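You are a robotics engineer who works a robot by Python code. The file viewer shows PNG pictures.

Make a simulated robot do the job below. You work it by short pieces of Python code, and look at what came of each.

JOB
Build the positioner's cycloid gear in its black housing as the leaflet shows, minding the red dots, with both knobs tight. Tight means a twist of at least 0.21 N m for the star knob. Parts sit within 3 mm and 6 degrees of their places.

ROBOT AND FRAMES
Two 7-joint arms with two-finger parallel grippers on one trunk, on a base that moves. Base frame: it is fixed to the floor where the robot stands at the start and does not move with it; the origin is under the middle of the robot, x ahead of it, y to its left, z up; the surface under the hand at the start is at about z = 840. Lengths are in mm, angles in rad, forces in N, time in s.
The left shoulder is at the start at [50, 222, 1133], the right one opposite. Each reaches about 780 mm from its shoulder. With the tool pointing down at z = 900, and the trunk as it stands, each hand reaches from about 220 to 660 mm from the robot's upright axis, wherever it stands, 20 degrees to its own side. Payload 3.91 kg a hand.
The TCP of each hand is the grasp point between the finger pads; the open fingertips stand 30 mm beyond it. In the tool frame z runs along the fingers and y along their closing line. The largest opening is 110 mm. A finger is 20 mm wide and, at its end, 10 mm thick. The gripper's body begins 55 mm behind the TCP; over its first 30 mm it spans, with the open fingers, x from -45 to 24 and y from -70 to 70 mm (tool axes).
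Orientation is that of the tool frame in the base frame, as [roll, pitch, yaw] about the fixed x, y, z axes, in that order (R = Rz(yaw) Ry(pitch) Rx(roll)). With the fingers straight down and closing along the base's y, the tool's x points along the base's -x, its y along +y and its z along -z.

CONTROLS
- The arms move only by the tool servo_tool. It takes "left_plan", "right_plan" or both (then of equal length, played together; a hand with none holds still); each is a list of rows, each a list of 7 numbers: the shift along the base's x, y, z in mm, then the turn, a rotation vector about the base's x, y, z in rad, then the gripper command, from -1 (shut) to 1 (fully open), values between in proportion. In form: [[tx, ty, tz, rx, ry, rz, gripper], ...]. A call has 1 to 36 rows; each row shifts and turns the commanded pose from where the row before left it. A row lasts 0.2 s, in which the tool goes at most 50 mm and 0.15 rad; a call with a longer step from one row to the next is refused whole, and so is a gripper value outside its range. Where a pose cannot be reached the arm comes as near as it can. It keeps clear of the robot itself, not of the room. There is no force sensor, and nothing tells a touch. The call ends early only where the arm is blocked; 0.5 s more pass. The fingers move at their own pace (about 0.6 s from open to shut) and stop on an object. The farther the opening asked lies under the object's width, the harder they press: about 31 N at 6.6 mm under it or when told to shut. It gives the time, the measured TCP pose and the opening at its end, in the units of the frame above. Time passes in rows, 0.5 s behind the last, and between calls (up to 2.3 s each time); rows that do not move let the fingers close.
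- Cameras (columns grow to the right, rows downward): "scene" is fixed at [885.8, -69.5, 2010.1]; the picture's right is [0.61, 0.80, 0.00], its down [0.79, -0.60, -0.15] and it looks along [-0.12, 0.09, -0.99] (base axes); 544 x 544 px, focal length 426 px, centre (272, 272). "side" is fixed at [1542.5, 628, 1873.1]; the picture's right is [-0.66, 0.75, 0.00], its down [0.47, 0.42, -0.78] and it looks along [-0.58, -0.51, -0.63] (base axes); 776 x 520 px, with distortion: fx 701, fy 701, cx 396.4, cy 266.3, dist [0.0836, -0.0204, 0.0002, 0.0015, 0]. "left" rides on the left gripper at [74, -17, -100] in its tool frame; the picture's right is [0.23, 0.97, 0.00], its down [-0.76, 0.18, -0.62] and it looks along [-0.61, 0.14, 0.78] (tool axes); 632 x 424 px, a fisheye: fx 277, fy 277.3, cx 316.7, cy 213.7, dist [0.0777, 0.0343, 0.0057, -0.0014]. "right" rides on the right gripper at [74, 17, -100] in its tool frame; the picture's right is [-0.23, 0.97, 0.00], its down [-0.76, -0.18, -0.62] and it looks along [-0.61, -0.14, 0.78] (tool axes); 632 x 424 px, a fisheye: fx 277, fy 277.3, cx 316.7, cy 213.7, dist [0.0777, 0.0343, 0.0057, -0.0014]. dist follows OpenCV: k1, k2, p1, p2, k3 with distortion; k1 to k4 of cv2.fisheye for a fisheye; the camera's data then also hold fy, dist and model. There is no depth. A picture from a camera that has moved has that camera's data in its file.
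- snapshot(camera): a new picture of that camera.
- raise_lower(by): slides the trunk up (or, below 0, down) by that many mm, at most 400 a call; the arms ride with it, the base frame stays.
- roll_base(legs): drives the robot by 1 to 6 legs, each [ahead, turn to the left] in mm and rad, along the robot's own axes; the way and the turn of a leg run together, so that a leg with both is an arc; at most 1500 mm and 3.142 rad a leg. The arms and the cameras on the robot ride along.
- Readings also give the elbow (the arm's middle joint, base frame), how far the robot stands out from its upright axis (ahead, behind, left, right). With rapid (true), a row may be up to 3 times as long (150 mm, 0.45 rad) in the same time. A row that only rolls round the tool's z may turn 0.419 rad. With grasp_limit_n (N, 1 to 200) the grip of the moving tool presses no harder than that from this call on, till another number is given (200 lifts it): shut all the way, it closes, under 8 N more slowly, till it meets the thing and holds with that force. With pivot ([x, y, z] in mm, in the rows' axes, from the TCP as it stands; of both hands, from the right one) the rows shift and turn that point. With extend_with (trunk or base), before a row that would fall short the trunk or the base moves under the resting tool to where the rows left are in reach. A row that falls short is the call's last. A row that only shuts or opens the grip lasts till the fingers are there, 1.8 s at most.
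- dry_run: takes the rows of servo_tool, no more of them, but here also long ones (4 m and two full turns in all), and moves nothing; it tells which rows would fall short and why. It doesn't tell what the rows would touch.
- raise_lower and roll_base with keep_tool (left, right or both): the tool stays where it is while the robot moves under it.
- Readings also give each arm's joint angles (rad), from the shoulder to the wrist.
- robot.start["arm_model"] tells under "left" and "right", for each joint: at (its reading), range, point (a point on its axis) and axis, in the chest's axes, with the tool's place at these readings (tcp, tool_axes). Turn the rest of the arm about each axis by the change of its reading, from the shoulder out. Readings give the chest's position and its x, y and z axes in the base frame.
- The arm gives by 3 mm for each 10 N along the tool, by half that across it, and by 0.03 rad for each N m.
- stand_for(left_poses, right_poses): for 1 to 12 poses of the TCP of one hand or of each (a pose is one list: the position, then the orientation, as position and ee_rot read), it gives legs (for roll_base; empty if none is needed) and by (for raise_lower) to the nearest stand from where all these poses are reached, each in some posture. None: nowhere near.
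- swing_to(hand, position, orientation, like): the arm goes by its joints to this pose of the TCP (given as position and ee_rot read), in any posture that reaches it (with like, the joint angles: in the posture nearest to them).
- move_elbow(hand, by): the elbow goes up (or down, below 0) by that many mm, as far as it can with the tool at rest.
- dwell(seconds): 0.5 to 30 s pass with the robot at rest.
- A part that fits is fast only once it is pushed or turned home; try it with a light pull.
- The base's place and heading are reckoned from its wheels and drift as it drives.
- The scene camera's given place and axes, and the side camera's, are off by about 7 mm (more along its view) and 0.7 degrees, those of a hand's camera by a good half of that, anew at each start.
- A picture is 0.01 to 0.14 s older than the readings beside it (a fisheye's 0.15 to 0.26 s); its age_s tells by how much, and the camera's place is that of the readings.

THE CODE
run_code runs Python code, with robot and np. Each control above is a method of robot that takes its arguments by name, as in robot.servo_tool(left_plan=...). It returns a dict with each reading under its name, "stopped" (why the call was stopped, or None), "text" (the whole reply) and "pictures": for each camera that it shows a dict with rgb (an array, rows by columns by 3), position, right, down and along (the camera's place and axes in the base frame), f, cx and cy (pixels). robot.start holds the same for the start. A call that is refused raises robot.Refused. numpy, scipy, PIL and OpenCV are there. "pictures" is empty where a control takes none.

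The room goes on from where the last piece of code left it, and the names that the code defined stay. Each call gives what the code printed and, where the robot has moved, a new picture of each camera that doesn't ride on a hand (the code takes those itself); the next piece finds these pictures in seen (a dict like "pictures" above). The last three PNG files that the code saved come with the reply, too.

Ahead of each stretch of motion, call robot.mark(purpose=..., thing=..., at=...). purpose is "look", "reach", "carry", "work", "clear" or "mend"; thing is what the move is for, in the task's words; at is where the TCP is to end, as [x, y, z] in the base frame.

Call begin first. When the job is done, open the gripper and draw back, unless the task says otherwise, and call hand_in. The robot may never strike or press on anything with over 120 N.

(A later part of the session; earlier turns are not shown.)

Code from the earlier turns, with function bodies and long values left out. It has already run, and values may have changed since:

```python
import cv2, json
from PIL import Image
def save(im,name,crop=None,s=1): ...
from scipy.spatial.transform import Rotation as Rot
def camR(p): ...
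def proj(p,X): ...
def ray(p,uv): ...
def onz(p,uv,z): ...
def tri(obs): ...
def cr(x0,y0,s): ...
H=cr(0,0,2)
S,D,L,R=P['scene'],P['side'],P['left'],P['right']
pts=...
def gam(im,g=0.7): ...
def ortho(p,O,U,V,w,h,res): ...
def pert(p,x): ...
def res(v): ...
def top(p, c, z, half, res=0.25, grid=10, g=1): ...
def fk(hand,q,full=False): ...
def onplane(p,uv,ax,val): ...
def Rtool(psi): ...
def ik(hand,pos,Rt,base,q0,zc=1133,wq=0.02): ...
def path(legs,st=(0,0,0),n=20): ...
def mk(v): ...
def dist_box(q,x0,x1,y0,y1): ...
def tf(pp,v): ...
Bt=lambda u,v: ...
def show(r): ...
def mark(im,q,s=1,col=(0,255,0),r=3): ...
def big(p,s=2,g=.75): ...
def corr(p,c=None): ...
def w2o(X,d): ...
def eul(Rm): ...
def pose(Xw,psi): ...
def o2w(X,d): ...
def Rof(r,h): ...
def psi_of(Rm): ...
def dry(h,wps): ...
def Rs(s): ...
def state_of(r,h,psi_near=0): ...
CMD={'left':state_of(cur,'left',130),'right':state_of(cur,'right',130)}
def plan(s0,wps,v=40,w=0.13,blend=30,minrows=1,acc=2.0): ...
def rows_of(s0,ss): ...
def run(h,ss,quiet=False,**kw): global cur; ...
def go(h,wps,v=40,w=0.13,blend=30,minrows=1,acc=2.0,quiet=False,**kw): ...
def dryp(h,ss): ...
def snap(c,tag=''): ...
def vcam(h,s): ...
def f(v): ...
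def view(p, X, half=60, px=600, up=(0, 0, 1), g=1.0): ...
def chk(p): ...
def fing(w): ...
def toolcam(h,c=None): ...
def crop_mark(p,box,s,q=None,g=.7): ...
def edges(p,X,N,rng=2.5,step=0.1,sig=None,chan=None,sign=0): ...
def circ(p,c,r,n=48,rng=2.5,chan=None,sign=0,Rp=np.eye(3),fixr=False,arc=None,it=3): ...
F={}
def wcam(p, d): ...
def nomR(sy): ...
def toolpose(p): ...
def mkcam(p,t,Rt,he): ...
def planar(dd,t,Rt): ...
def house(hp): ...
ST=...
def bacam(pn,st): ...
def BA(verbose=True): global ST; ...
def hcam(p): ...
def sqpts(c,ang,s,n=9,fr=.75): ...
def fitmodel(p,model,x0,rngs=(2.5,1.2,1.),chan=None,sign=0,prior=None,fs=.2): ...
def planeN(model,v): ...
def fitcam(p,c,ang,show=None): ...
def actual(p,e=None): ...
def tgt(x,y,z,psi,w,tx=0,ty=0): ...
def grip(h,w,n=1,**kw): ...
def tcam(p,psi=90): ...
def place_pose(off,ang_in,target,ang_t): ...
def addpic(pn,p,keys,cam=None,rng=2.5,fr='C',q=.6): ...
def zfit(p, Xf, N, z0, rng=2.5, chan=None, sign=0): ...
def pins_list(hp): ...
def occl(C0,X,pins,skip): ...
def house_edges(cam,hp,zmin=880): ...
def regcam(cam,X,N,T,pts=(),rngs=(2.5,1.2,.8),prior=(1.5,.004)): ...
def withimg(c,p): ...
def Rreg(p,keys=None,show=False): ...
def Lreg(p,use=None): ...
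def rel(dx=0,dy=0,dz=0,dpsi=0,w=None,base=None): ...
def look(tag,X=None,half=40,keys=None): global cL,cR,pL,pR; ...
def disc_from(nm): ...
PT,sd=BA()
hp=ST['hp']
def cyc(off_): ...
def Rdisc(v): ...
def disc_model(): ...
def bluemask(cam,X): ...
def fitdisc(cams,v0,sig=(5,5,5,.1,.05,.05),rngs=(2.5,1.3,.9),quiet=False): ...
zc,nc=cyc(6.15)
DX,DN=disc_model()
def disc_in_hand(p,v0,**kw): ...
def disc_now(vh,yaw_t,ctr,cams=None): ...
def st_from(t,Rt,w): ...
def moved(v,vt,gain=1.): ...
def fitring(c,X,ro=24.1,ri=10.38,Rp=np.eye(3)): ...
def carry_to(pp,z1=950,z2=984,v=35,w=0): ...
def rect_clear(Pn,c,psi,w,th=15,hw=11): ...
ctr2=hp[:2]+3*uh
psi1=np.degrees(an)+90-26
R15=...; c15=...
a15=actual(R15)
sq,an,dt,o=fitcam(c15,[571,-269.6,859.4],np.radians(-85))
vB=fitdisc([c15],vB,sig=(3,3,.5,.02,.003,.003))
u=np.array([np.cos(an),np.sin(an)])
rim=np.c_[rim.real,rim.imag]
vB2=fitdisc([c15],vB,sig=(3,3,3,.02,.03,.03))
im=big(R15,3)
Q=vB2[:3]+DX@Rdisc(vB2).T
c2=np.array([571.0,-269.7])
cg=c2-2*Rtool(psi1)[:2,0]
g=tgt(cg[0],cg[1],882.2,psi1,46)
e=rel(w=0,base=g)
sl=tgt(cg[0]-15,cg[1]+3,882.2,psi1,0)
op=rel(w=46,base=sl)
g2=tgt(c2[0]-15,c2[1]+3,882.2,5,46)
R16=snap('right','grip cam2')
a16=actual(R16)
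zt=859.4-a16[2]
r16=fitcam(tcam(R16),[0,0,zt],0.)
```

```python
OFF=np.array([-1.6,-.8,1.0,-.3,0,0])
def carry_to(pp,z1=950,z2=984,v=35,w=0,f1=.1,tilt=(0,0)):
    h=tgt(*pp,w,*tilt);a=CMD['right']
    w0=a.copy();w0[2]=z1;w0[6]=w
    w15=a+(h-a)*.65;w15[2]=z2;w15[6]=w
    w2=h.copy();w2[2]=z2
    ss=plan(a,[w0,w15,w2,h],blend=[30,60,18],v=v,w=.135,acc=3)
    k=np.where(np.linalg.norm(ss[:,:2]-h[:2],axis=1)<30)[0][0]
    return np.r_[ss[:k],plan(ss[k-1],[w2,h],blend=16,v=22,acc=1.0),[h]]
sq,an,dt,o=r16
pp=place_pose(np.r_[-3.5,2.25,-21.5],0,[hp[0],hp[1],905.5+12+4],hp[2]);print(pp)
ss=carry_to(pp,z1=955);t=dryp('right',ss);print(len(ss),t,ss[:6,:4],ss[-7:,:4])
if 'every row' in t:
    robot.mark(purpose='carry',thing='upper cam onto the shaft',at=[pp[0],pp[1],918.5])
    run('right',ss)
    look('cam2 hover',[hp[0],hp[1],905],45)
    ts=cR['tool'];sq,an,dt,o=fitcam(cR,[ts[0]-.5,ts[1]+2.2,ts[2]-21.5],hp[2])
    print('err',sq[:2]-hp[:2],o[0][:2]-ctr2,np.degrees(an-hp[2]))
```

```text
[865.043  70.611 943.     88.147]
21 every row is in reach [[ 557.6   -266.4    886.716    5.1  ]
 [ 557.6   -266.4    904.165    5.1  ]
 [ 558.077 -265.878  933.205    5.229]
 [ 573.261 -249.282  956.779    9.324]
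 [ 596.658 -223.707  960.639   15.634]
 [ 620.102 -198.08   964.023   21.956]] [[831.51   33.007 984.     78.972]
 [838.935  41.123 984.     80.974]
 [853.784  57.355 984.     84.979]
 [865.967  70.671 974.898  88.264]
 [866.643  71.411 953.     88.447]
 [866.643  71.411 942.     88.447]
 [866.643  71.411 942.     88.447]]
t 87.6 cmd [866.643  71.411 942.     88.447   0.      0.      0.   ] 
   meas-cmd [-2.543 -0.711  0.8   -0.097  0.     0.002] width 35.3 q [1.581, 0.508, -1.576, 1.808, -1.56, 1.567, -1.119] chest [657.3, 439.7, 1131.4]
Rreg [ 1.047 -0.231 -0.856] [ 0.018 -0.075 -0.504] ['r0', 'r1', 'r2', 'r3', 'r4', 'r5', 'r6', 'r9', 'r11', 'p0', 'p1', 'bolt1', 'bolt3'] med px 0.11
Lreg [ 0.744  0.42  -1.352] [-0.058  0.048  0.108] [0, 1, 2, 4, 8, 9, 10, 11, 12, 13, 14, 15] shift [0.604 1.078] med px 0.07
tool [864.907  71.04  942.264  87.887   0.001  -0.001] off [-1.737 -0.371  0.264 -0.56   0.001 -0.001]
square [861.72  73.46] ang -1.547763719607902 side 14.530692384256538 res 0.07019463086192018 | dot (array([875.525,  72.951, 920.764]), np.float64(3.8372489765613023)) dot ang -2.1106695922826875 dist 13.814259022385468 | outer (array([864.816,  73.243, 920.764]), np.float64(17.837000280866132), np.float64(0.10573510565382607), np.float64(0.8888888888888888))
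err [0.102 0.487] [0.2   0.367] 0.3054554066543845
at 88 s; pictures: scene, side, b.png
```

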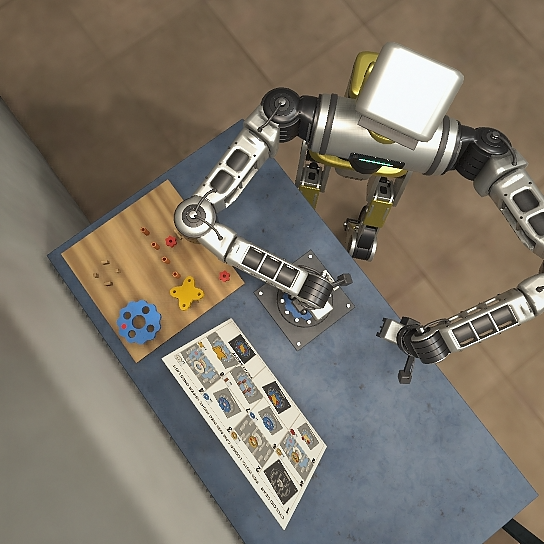

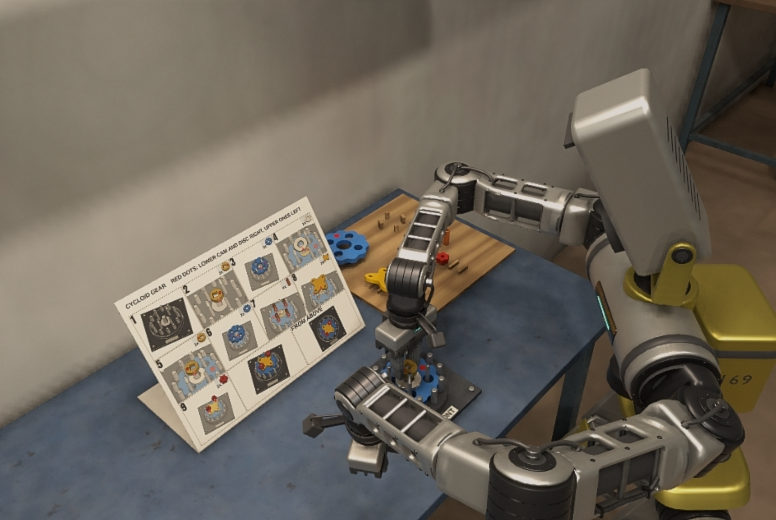

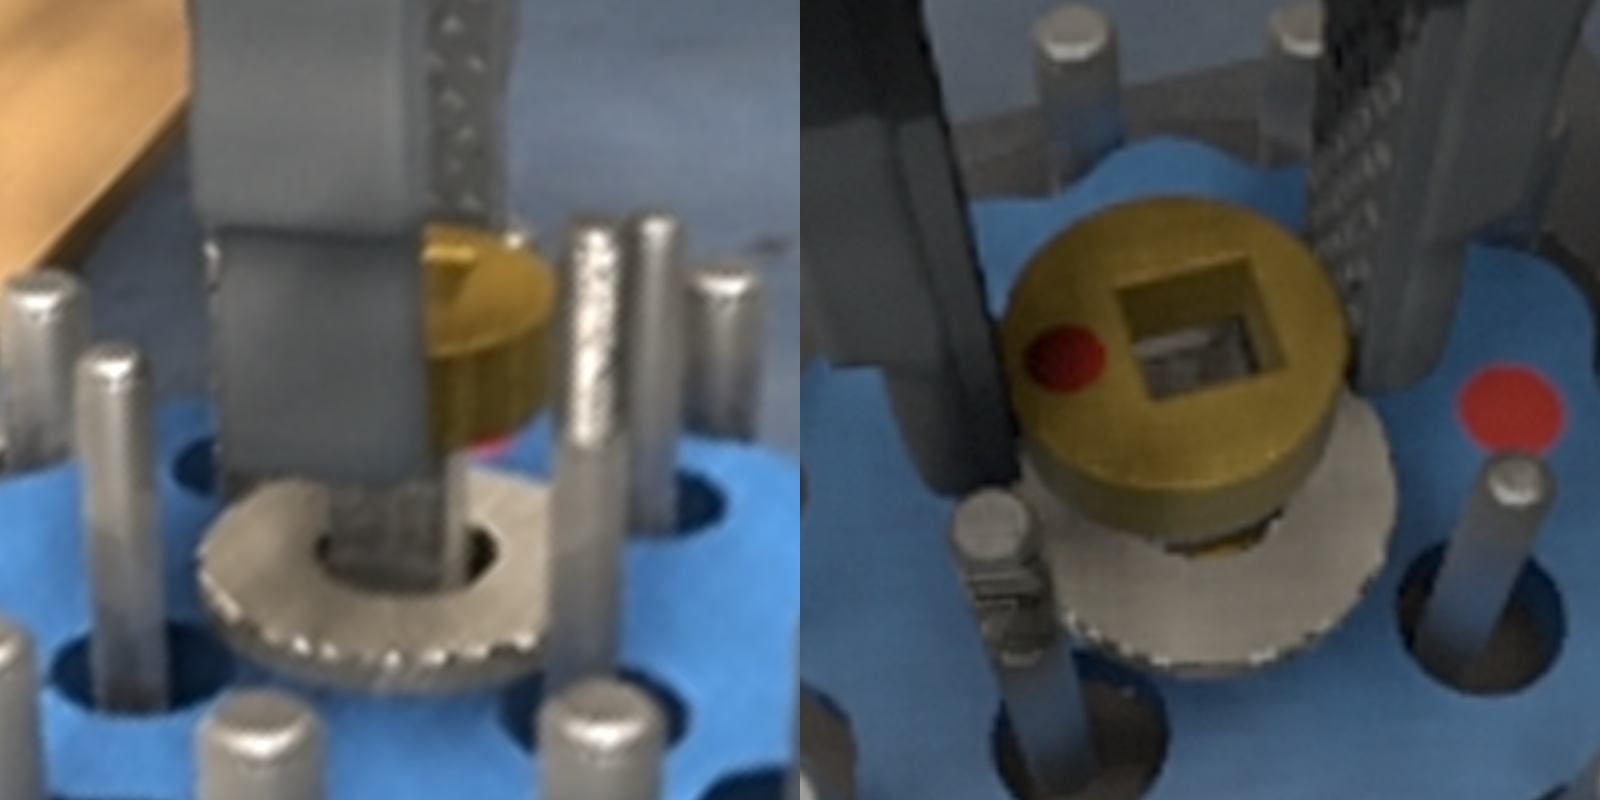

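```python
s1_=rel(-.1,-.4,-1.5,0)
run('right',[s1_,rel(dz=-2,base=s1_),rel(dz=-4.5,base=s1_),rel(dz=-7.5,base=s1_),rel(dz=-7.5,base=s1_)])
look('cam2 start',[hp[0],hp[1],905],45)
ts=cR['tool'];sq,an,dt,o=fitcam(cR,[ts[0]-.5,ts[1]+2.2,ts[2]-21.5],hp[2]);print('err',sq[:2]-hp[:2],o[0][:2]-ctr2,np.degrees(an-hp[2]))
```

```text
t 88.7 cmd [866.543  71.011 933.     88.447   0.      0.      0.   ] 
   meas-cmd [-3.143  0.689  1.2   -0.097  0.     0.003] width 35.3 q [1.566, 0.508, -1.588, 1.806, -1.578, 1.553, -1.121] chest [657.3, 439.7, 1131.4]
Rreg [ 0.81  -0.541 -0.456] [ 0.036 -0.062 -0.011] ['r0', 'r1', 'r2', 'r3', 'r4', 'r5', 'r6', 'r9', 'r11', 'p0', 'p1', 'bolt1', 'bolt3'] med px 0.09
Lreg [ 0.846  0.594 -1.37 ] [-0.059  0.057  0.122] [0, 1, 2, 4, 8, 9, 10, 11, 12, 13, 14, 15] shift [0.707 1.044] med px 0.07
tool [864.655  70.665 933.818  88.383   0.002   0.001] off [-1.888 -0.346  0.818 -0.064  0.002  0.001]
square [861.449  73.125] ang -1.6894897126082293 side 14.605739308407308 res 0.06643954437132396 | dot (array([875.527,  72.717, 912.318]), np.float64(4.1393980618030755)) dot ang -1.6621025548884403 dist 14.084308410336622 | outer (array([864.452,  72.825, 912.318]), np.float64(17.808298574147507), np.float64(0.14549534187682286), np.float64(0.8472222222222222))
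err [-0.169  0.153] [-0.165 -0.051] 0.163729413654057
at 89 s; pictures: scene, side, b.png
```

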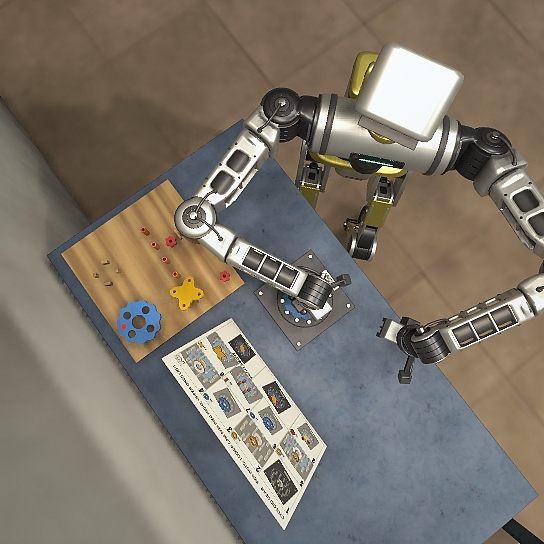

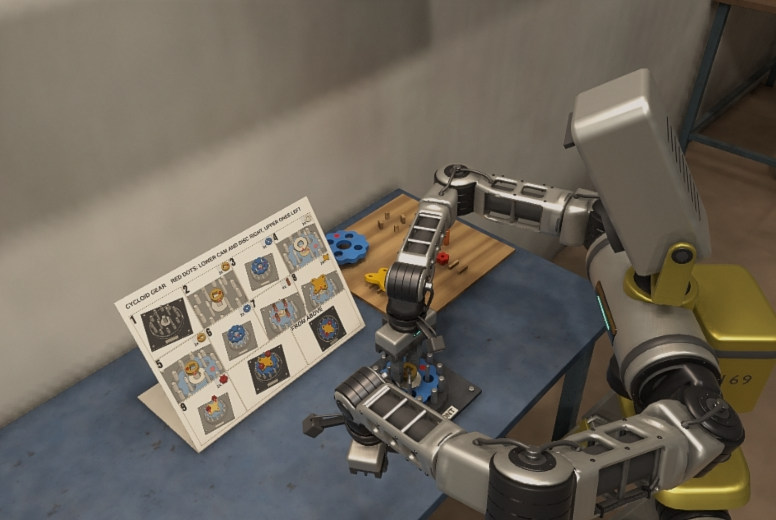

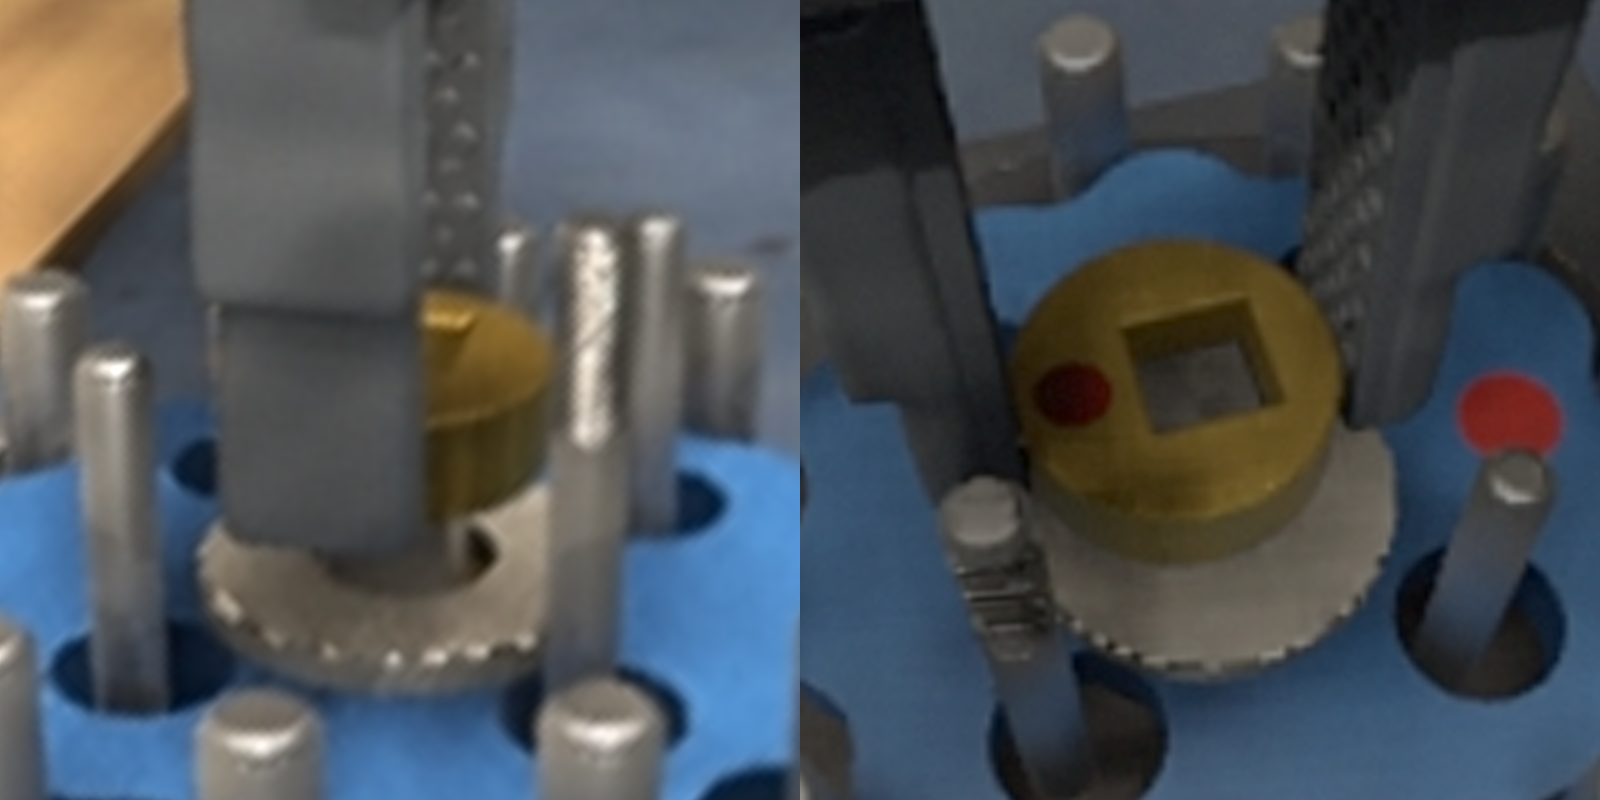

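```python
robot.mark(purpose='work',thing='press the upper cam home and try it',at=[864.7,70.7,918.5])
e=rel();e[2]=913.8
run('right',np.r_[plan(CMD['right'],[e],v=6,acc=1.5),[e]])
look('cam2 press',[hp[0],hp[1],895],45);zp=cR['tool'][2]
e=rel();e[2]=921.3
run('right',[rel(dz=4),e,e])
look('cam2 pull',[hp[0],hp[1],895],45);print(cR['tool'][2]-zp)
ts=cR['tool'];sq,an,dt,o=fitcam(cR,[ts[0]-.5,ts[1]+2.2,ts[2]-21.5],hp[2])
```

```text
t 90.0 cmd [866.543  71.011 913.8    88.447   0.      0.      0.   ] 
   meas-cmd [-1.843 -0.011  6.6   -0.097 -0.002  0.002] width 35.3 q [1.539, 0.506, -1.602, 1.801, -1.607, 1.531, -1.122] chest [656.2, 440.9, 1131.3]
Rreg [ 0.461 -0.123 -0.874] [ 0.023 -0.045 -0.014] ['r0', 'r1', 'r2', 'r3', 'r4', 'r5', 'r6', 'r11', 'p0', 'p1', 'bolt1', 'bolt3'] med px 0.15
Lreg [ 0.448  0.518 -0.388] [-0.038  0.003  0.044] [0, 1, 2, 4, 8, 9, 10, 11, 12, 13, 14, 15] shift [0.49  0.295] med px 0.10
tool [864.812  70.707 919.355  88.352  -0.     -0.   ] off [-1.731 -0.304  5.555 -0.094 -0.    -0.   ]
t 90.9 cmd [866.543  71.011 921.3    88.447   0.      0.      0.   ] 
   meas-cmd [-1.943 -0.311  0.    -0.097  0.     0.002] width 35.3 q [1.543, 0.508, -1.6, 1.805, -1.602, 1.534, -1.121] chest [656.4, 438.7, 1130.4]
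Rreg [ 0.553  0.023 -1.646] [ 0.049 -0.037 -0.023] ['r0', 'r1', 'r2', 'r3', 'r4', 'r5', 'r6', 'r11', 'p0', 'p1', 'bolt1', 'bolt3'] med px 0.17
Lreg [ 0.888  0.426 -1.385] [-0.037  0.065  0.107] [0, 1, 2, 4, 8, 9, 10, 11, 12, 13, 14, 15] shift [0.664 1.081] med px 0.07
tool [864.943  70.66  919.751  88.384   0.001   0.001] off [-1.6   -0.35  -1.549 -0.063  0.001  0.001]
0.39576000102010767
square [862.182  73.068] ang -0.9511874629533443 side 14.726873695406281 res 0.058725660352778514 | dot (array([876.377,  72.269, 898.251]), np.float64(4.5843830405831145)) dot ang -3.2194566452891613 dist 14.217113394613197 | outer (array([864.742,  72.872, 898.251]), np.float64(17.93482541794041), np.float64(0.14695023771312737), np.float64(0.8194444444444444))
at 91 s; pictures: scene, side, b.png
```

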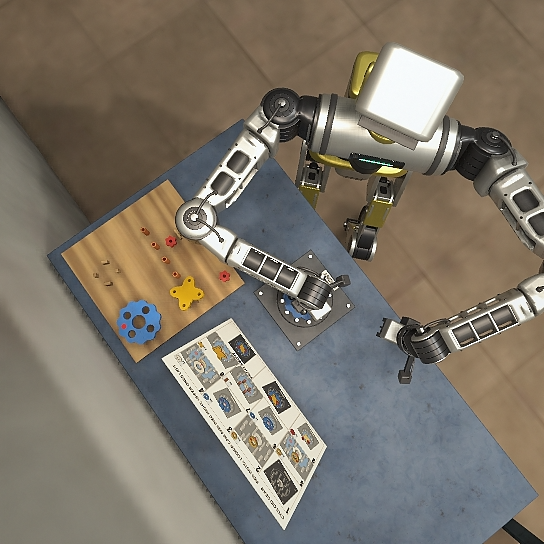

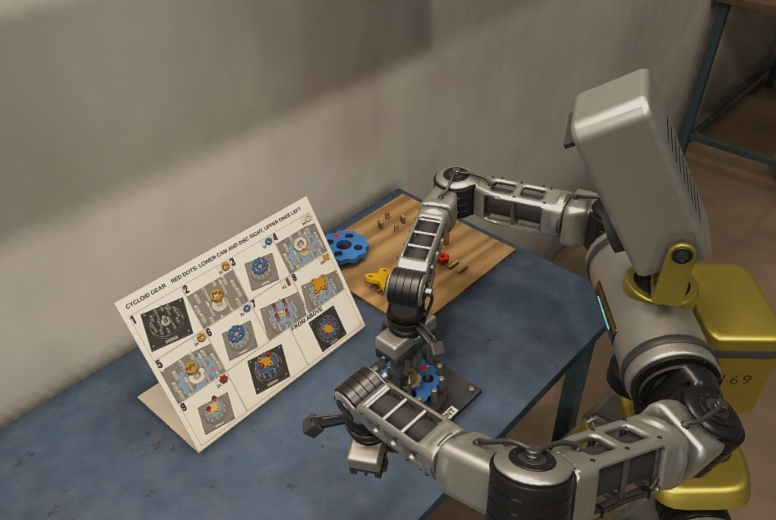

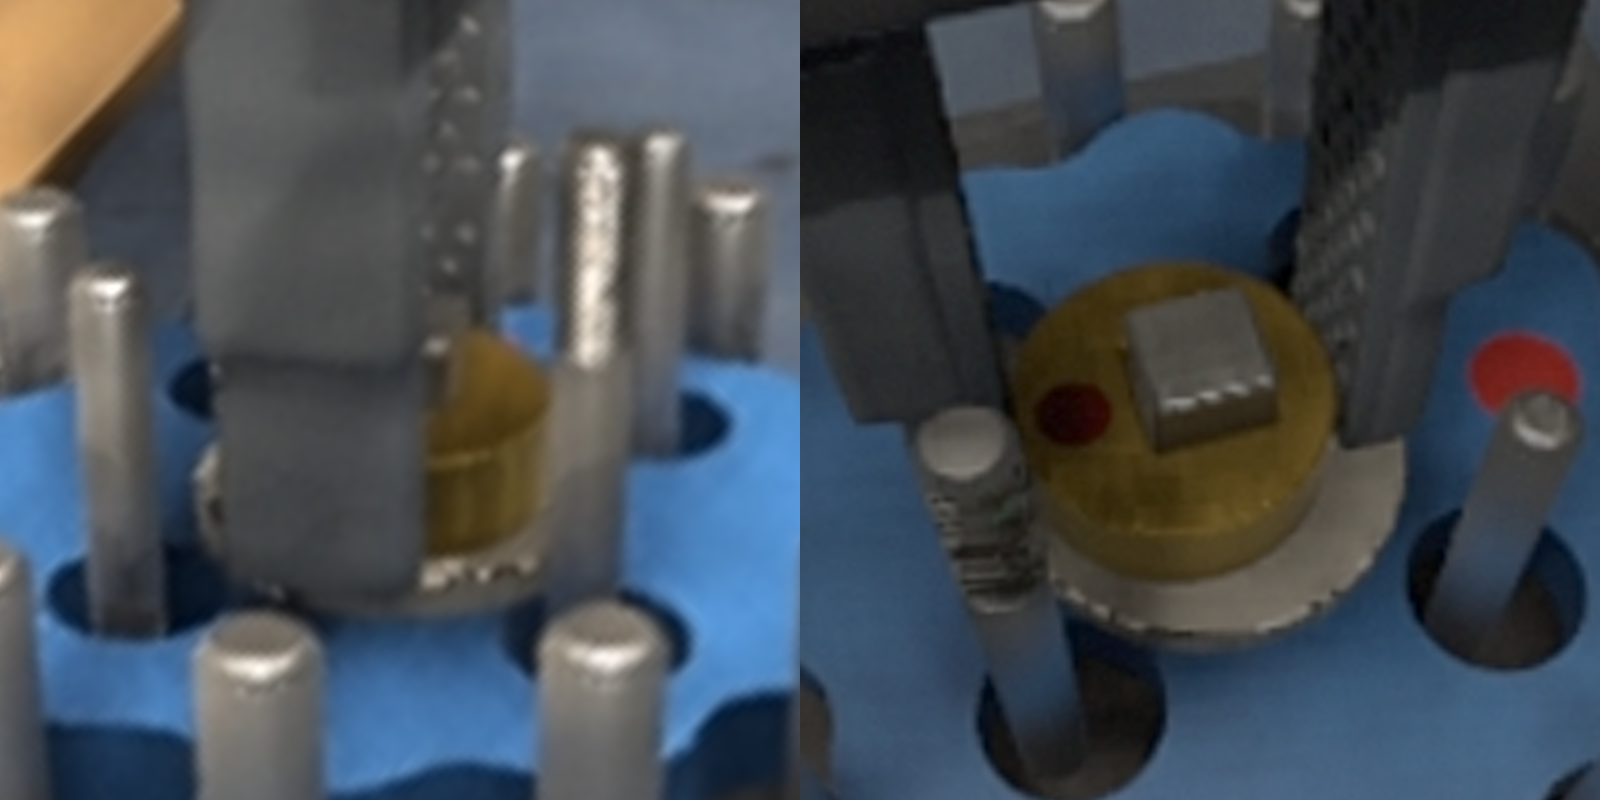

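```python
e=rel(dz=3)
run('right',[e,e])
look('cam2 pull2',[hp[0],hp[1],895],45);print(cR['tool'][2]-zp)
ts=cR['tool'];sq,an,dt,o=fitcam(cR,[ts[0]-.5,ts[1]+2.2,ts[2]-21.5],hp[2])
```

```text
t 91.5 cmd [866.543  71.011 924.3    88.447   0.      0.      0.   ] 
   meas-cmd [-1.943  0.089 -0.8   -0.097  0.     0.002] width 35.3 q [1.546, 0.508, -1.597, 1.806, -1.599, 1.539, -1.119] chest [656.4, 438.7, 1130.5]
Rreg [-0.23  -0.533 -1.759] [-0.011 -0.053 -0.044] ['r0', 'r1', 'r2', 'r3', 'r4', 'r5', 'r6', 'r11', 'p0', 'p1', 'bolt1', 'bolt3'] med px 0.19
Lreg [ 1.011  0.394 -1.182] [-0.064  0.038  0.109] [0, 1, 2, 4, 8, 9, 10, 11, 12, 13, 14, 15] shift [0.615 1.139] med px 0.07
tool [864.587  71.009 922.21   88.349   0.001  -0.   ] off [-1.956 -0.001 -2.09  -0.097  0.001 -0.   ]
2.854694414659889
square [861.177  72.649] ang -1.2451386682700185 side 16.036925065635163 res 0.08555009990816134 | dot (array([875.163,  73.004, 900.71 ]), np.float64(3.7909500274352284)) dot ang 1.4533229461991413 dist 13.991292776090436 | outer (array([864.551,  73.192, 900.71 ]), np.float64(17.926241182705613), np.float64(0.20650220333066224), np.float64(0.7916666666666667))
at 92 s; pictures: scene, side, b.png
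```

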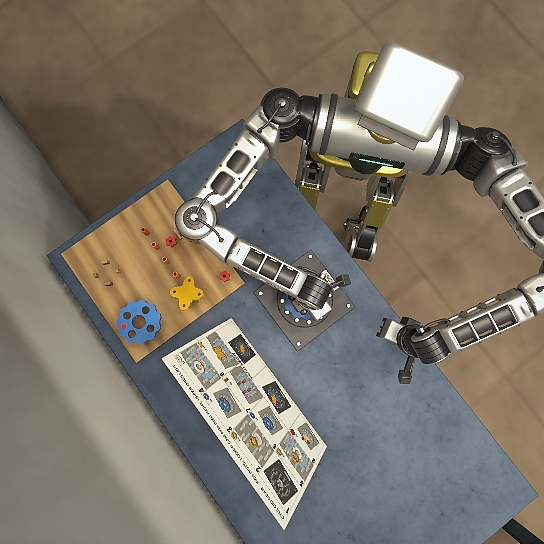

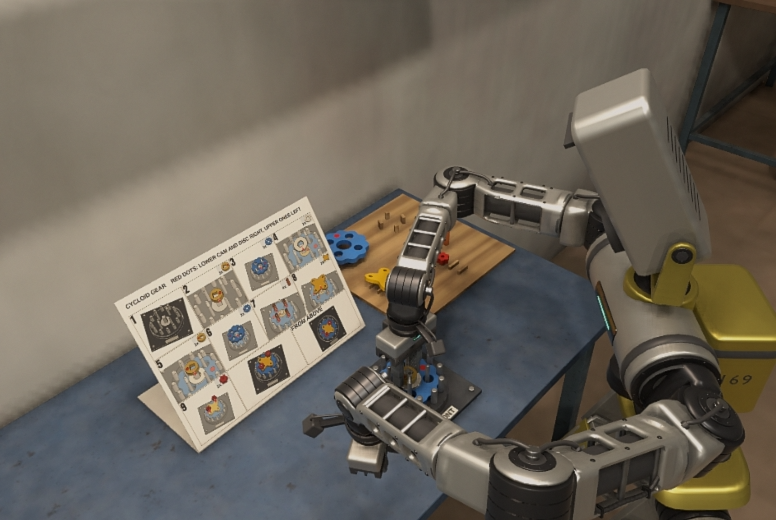

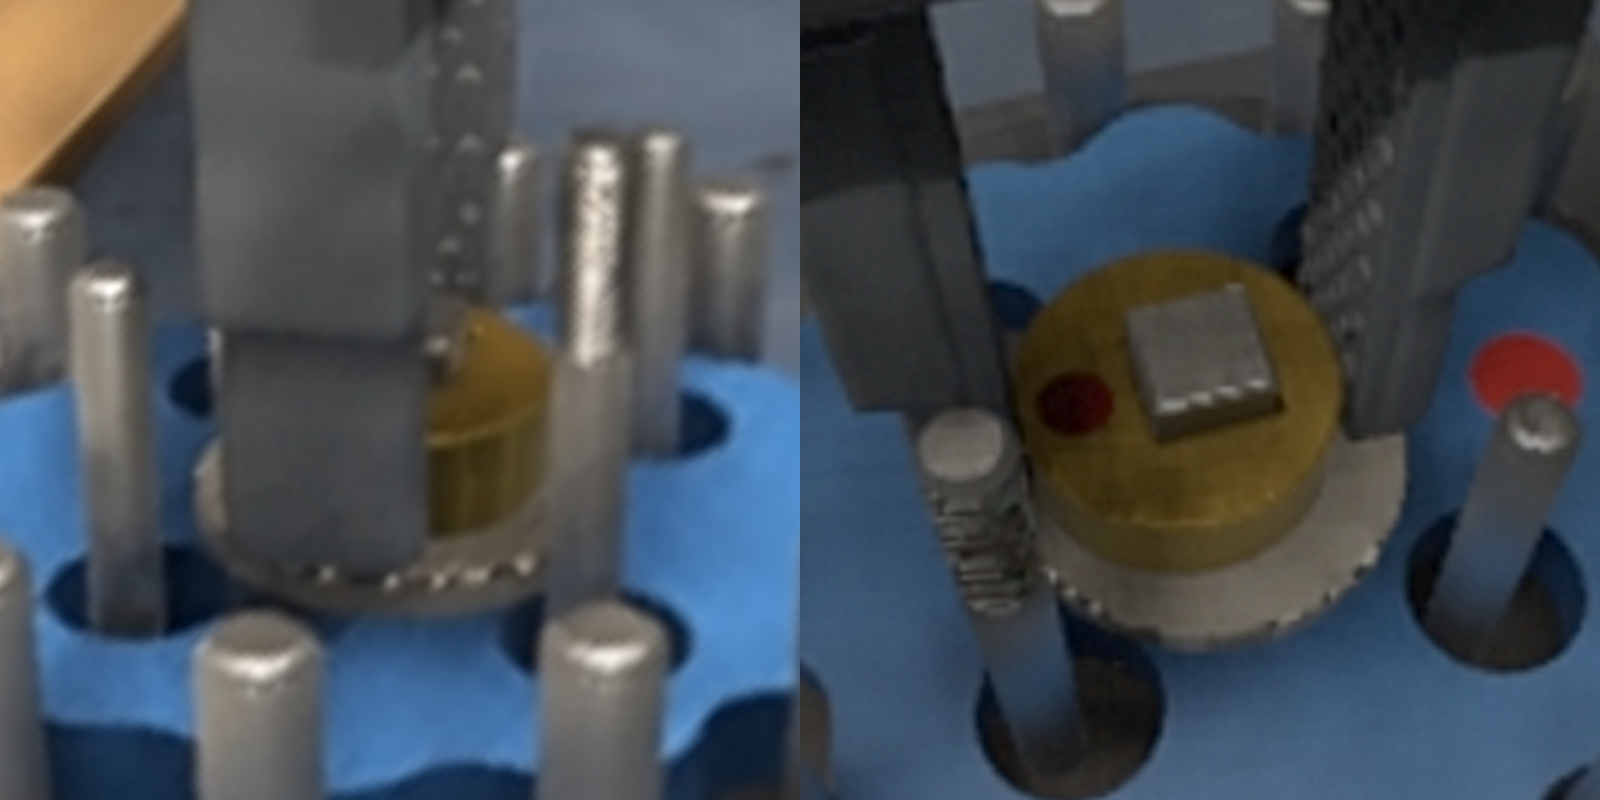

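```python
e=rel();e[2]=915
run('right',[rel(dz=-4),e,e],quiet=True)
vB=np.r_[634.1,-308.5,879.4,np.radians(-112.2),0,0]
gdir=vB[3]+np.pi;gB=vB[:2]+37.05*np.array([np.cos(gdir),np.sin(gdir)]);print(gB,np.degrees(gdir))
OFF=np.array([-2.3,-.5,1.3,-.1,0,0])
o1=rel(dz=4,w=47)
w1=o1.copy();w1[2]=984
h=tgt(gB[0],gB[1],928,np.degrees(gdir)-90,51);w2=h.copy();w2[2]=980;w2[:4]+=(w1-h)[:4]*.15
ss=np.r_[[o1,o1],plan(o1,[w1,w2,h],blend=[12,60],v=42,w=.14),[h]];t=dryp('right',np.r_[ss,[rel(dz=-24,base=h)]]);print(len(ss),t,ss[:6,:4])
if 'every row' in t:
    robot.mark(purpose='reach',thing='upper disc',at=[gB[0],gB[1],907])
    run('right',ss)
    R17=snap('right','hov discB');L17=snap('left','cam2 in');c17=hcam(R17);print(actual(R17)-CMD['right'][:6])
    im=big(R17);mark(im,proj(c17,list(PT.values())),2);Image.fromarray(im).save('a.png')
    l=Lreg(L17);im1,vc=view(l,[hp[0],hp[1],890],35,900);a_=np.arange(48)*np.pi/24
    for z in(885,897):mark(im1,proj(vc,np.c_[ctr2[0]+17.8*np.cos(a_),ctr2[1]+17.8*np.sin(a_),0*a_+z]),r=1)
    Image.fromarray(im1).save('b.png')
    vB=fitdisc([c17],vB,sig=(3,3,3,.02,.003,.003));print(actual(R17))
```

```text
[ 648.099 -274.196] 67.8
21 every row is in reach [[866.543  71.011 919.     88.447]
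 [866.543  71.011 919.     88.447]
 [866.543  71.011 928.958  88.447]
 [866.543  71.011 958.832  88.447]
 [858.626  58.385 984.198  84.398]
 [843.752  34.663 984.57   76.79 ]]
t 96.6 cmd [ 650.399 -273.696  926.7    -22.1      0.       0.      51.   ] 
   meas-cmd [-1.499  0.596 -0.5   -0.417 -0.002  0.005] width 50.5 q [1.543, 0.885, -1.581, 0.874, -1.569, 1.538, -0.492] chest [657.9, 440.0, 1133.3]
[-1.933  1.155  0.279 -0.399 -0.002  0.004]
Lreg [ 0.903  0.783 -1.569] [-0.102  0.05   0.111] [0, 1, 2, 8, 9, 10, 11, 12, 13, 14] shift [1.111 1.104] med px 0.07
disc [ 633.309 -309.414  876.365] yaw -112.61 tilt deg [-0.263  0.108] n [279] med px 0.16
[ 648.466 -272.542  926.979  -22.499   -0.002    0.004]
at 97 s; pictures: scene, side, a.png, b.png
```

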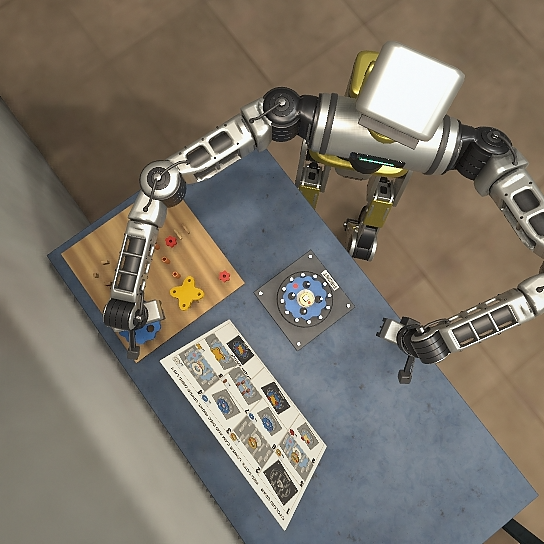

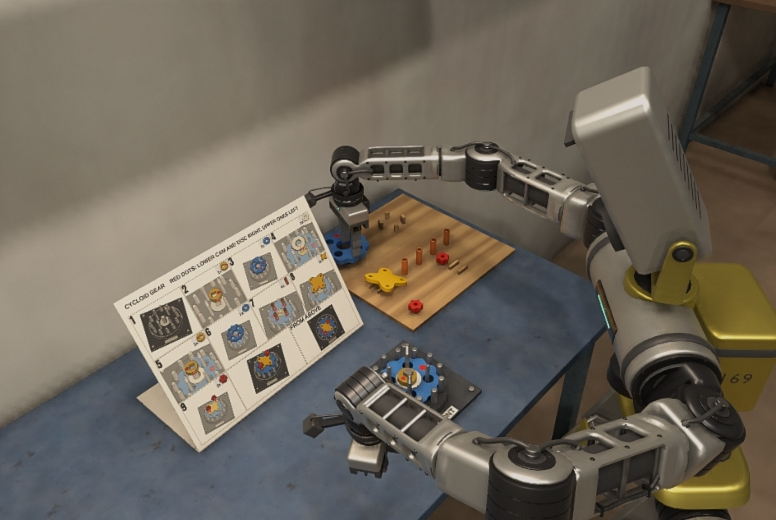

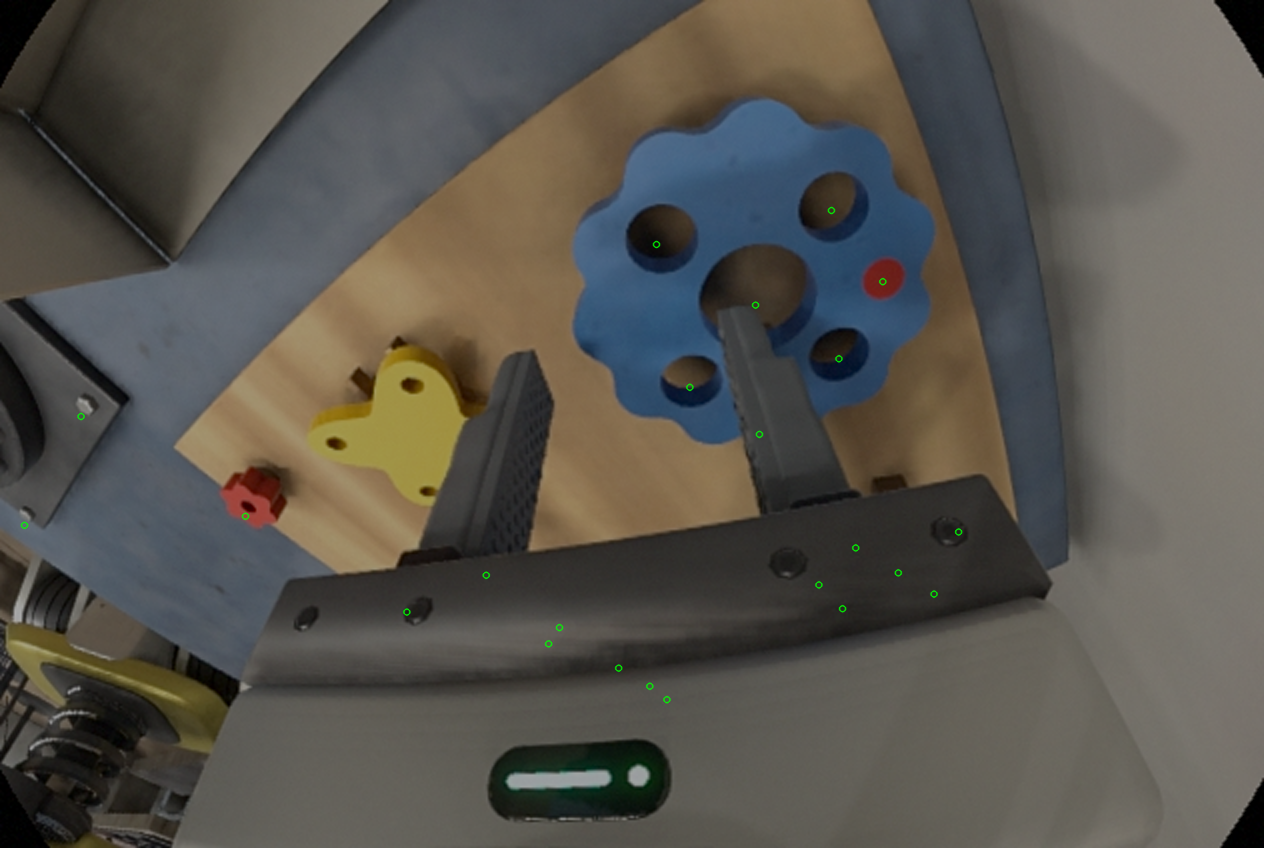

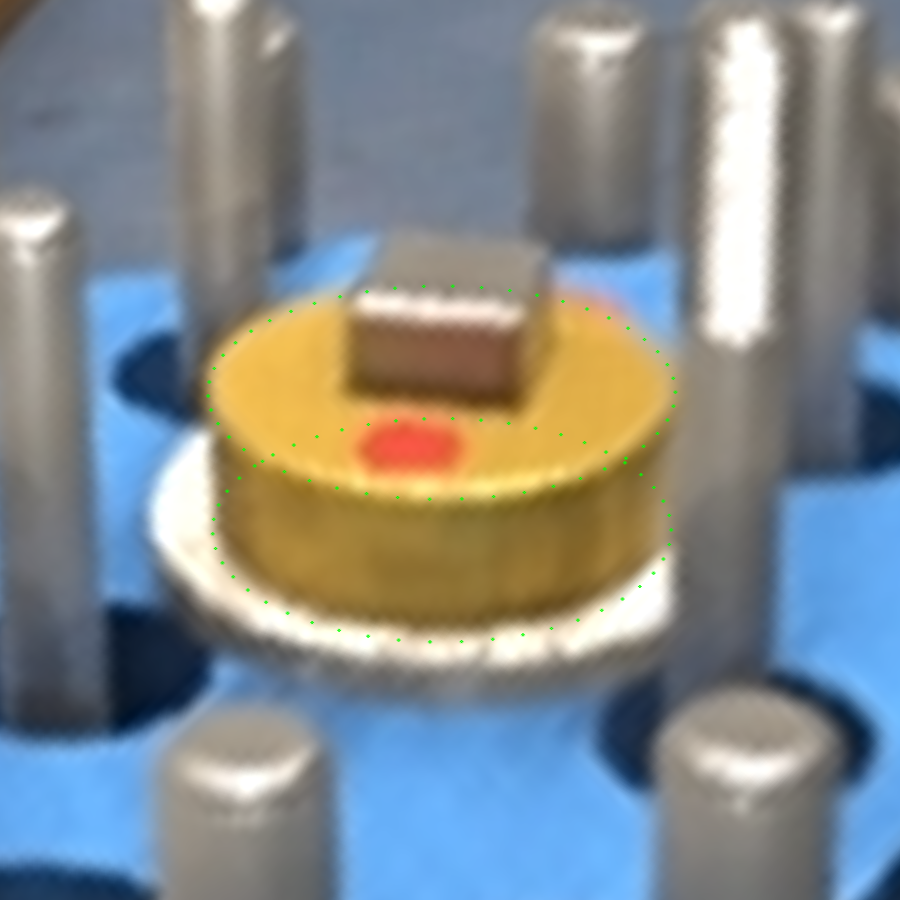

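```python
cS=withimg(bacam('S',ST),seen['scene']);cD=withimg(bacam('D',ST),seen['side'])
def track(im0,im1,u,r=7):
    a=cv2.cvtColor(im0,cv2.COLOR_RGB2GRAY).astype(np.float32);b=cv2.cvtColor(im1,cv2.COLOR_RGB2GRAY).astype(np.float32)
    t=cv2.getRectSubPix(a,(2*r+1,2*r+1),tuple(map(float,u)));w=cv2.getRectSubPix(b,(2*r+21,2*r+21),tuple(map(float,u)))
    m=cv2.matchTemplate(w,t,cv2.TM_CCOEFF_NORMED);_,mx,_,(x,y)=cv2.minMaxLoc(m);return np.array(u)+[x-10,y-10],mx
LEAF={}
for k in('leafTR','leafTL','leafBR','leafBL'):
    u0=pts[k][0][1];X0,_=tri([(cS,u0),(cD,pts[k][1][1])]);u1,mx=track(S['rgb'],cS['rgb'],u0);X1=onz(cS,u1,X0[2]);LEAF[k]=X1;print(k,X0,X1-onz(cS,u0,X0[2]),round(mx,2))
aa,bb=np.meshgrid(np.linspace(0,1,45),np.linspace(0,1,30));aa=aa.reshape(-1,1);bb=bb.reshape(-1,1)
LB=(LEAF['leafBR']*(1-aa)+LEAF['leafBL']*aa)*(1-bb)+(LEAF['leafTR']*(1-aa)+LEAF['leafTL']*aa)*bb
back=LB.copy();back[:,1]=LEAF['leafTR'][1]-(LEAF['leafTR'][2]-back[:,2])*.25;LB=np.r_[LB,back]
from scipy.spatial import cKDTree
LT=cKDTree(LB)
HANDP=np.array([[x,y,z] for x in(-45,24) for y in(-70,0,70) for z in(-55,-110)]+[[x,y,z] for x in(55,112) for y in(-8,45) for z in(-85,-145)]+[[0,y,33] for y in(-45,45)]+[[55*np.cos(a),55*np.sin(a),z] for a in np.arange(8)*np.pi/4 for z in(-135,-200)],float)
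def leafclear(ss,extra=None):
    Pn=HANDP if extra is None else np.r_[HANDP,extra];ss=np.array(ss);ss=np.r_[ss,(ss[1:]+ss[:-1])/2]
    return min(LT.query(s[:3]+Pn@Rs(s).T)[0].min() for s in ss)
print('last path',leafclear(ss),'now',leafclear([CMD['right']]*2))
vh=disc_in_hand(R17,np.r_[37.05,0,-50,0,0,0],sig=(5,5,5,.1,.01,.01))
```

```text
leafTR [ 772.267 -264.506 1100.992] [ 0.677 -5.717  0.   ] 0.99
leafTL [1191.939 -274.494 1102.684] [ 1.437 -1.163  0.   ] 0.94
leafBR [ 776.862 -112.533  846.056] [-1.269 -5.896  0.   ] 0.99
leafBL [1196.34  -123.456  842.216] [0. 0. 0.] 0.99
last path 2.650453769420637 now 23.005207395633793
disc [ 39.694   0.264 -50.799] yaw -0.10 tilt deg [ 0.163 -0.154] n [279] med px 0.16
at 97 s; pictures: none, as the robot has not moved
```

```python
def rel_tool(dv,dpsi=0,w=None):
    """dv given in the psi=90 picture of the tool"""
    dd=Rot.from_rotvec([0,0,np.radians(CMD['right'][3]-90)]).apply(dv);return rel(*dd,dpsi,w)
g=rel_tool(vh[:3]-[37.05,0,-28.5],np.degrees(vh[3]))
run('right',np.r_[plan(CMD['right'],[g],v=10,acc=1.5),[g]])
R18=snap('right','at discB');vh=disc_in_hand(R18,np.r_[37.05,0,-28.5,0,0,0],sig=(5,5,5,.1,.005,.005))
save(gam(R18['rgb']),'a.png',(216,60,516,280),4)
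```

```text
t 97.7 cmd [ 649.649 -276.246  904.401  -22.201    0.       0.      51.   ] 
   meas-cmd [-1.749  0.746 -0.001  0.028 -0.002  0.005] width 50.5 q [1.497, 0.869, -1.581, 0.841, -1.566, 1.492, -0.513] chest [657.9, 440.0, 1133.3]
disc [ 34.088   0.051 -29.028] yaw 0.44 tilt deg [ 0.193 -0.037] n [267] med px 0.17
at 98 s; pictures: scene, side, a.png
```

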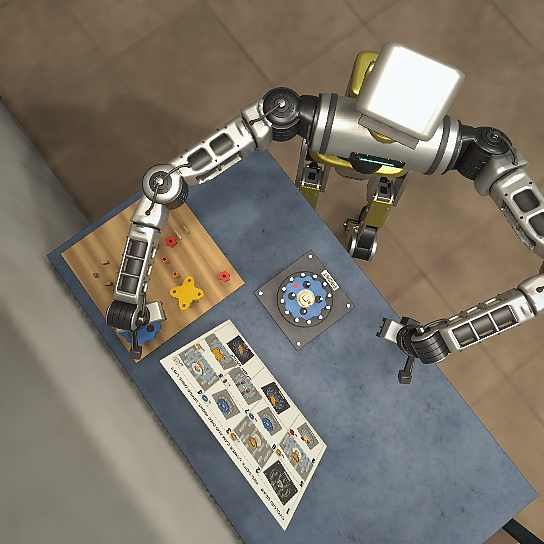

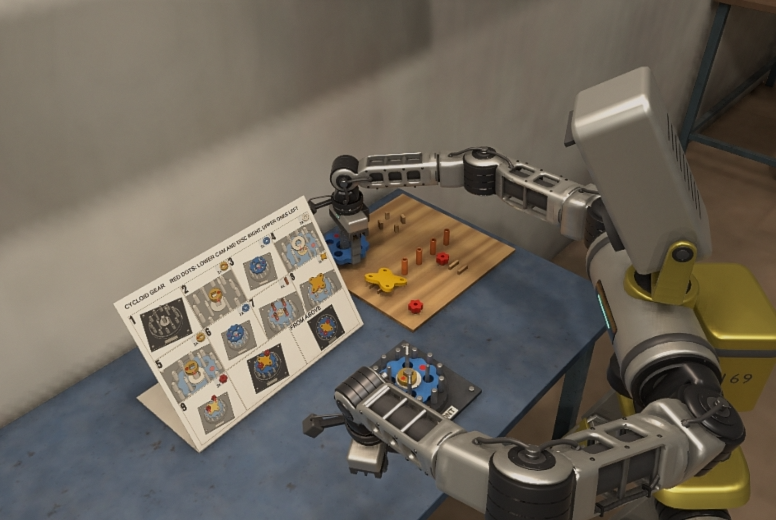

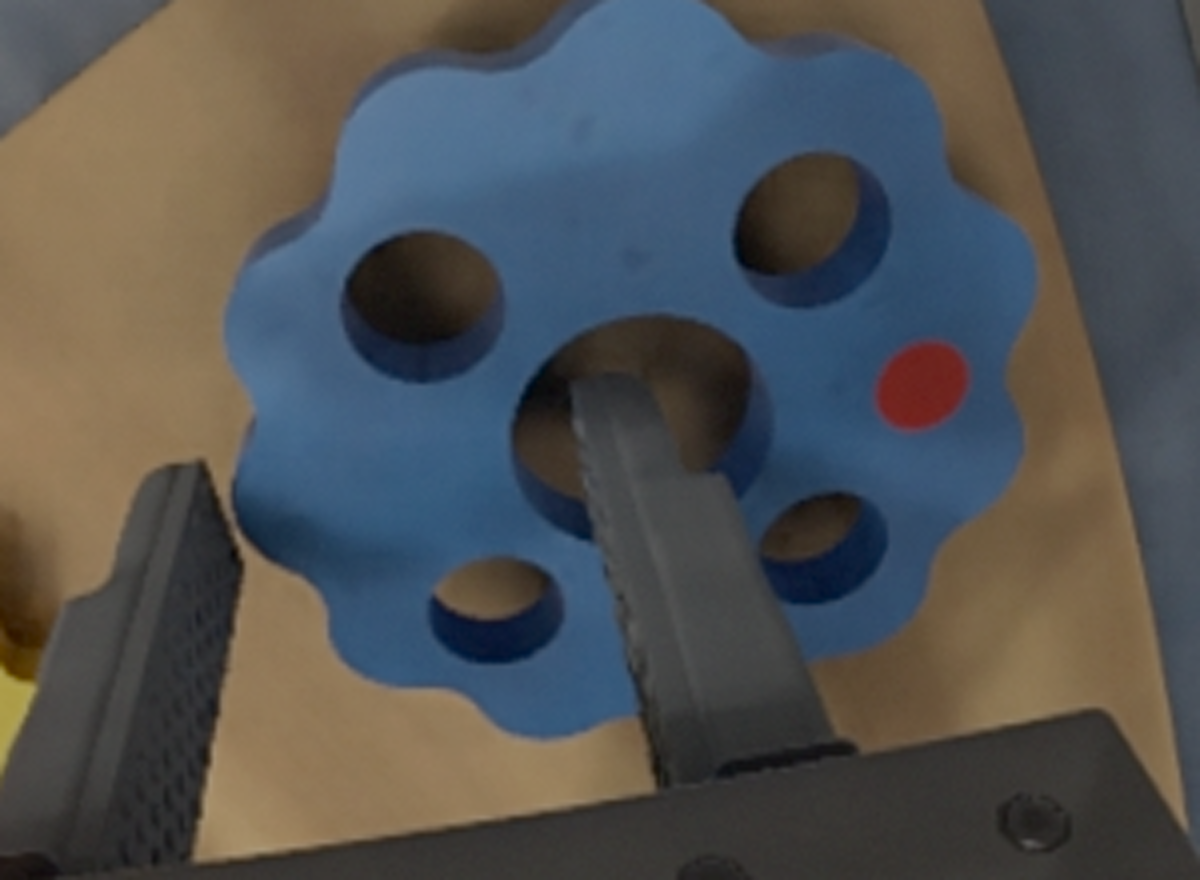

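```python
g=rel_tool(vh[:3]-[36.7,0,-28.3],np.degrees(vh[3])*.5);e=rel(w=0,base=g)
run('right',[g,g,g,e])
R19=snap('right','grip discB');vh=disc_in_hand(R19,np.r_[37.05,0,-28.3,0,0,0])
robot.mark(purpose='carry',thing='upper disc into the ring of pins',at=[827.5,74.2,939])
u=rel(dz=22);run('right',np.r_[plan(CMD['right'],[u],v=12),[u]])
R20=snap('right','lift discB');vh=disc_in_hand(R20,vh)
Image.fromarray(np.hstack([crop_mark(p,(230,50,500,260),3) for p in(R19,R20)])).save('a.png')
```

```text
t 99.2 cmd [ 650.683 -273.847  903.673  -21.981    0.       0.       0.   ] 
   meas-cmd [-2.283  0.747  0.727 -0.536 -0.003  0.003] width 42.3 q [1.496, 0.878, -1.581, 0.862, -1.567, 1.487, -0.497] chest [657.9, 440.0, 1133.3]
disc [ 36.672  -0.829 -24.978] yaw -1.04 tilt deg [0.474 0.113] n [271] med px 0.19
t 100.3 cmd [ 650.683 -273.847  925.673  -21.981    0.       0.       0.   ] 
   meas-cmd [-2.583 -0.353  1.427 -0.422  0.004  0.001] width 42.3 q [1.539, 0.876, -1.573, 0.853, -1.567, 1.541, -0.506] chest [656.2, 439.5, 1132.5]
disc [ 36.653  -0.918 -24.975] yaw -1.11 tilt deg [-0.065  0.195] n [261] med px 0.23
at 100 s; pictures: scene, side, a.png
```

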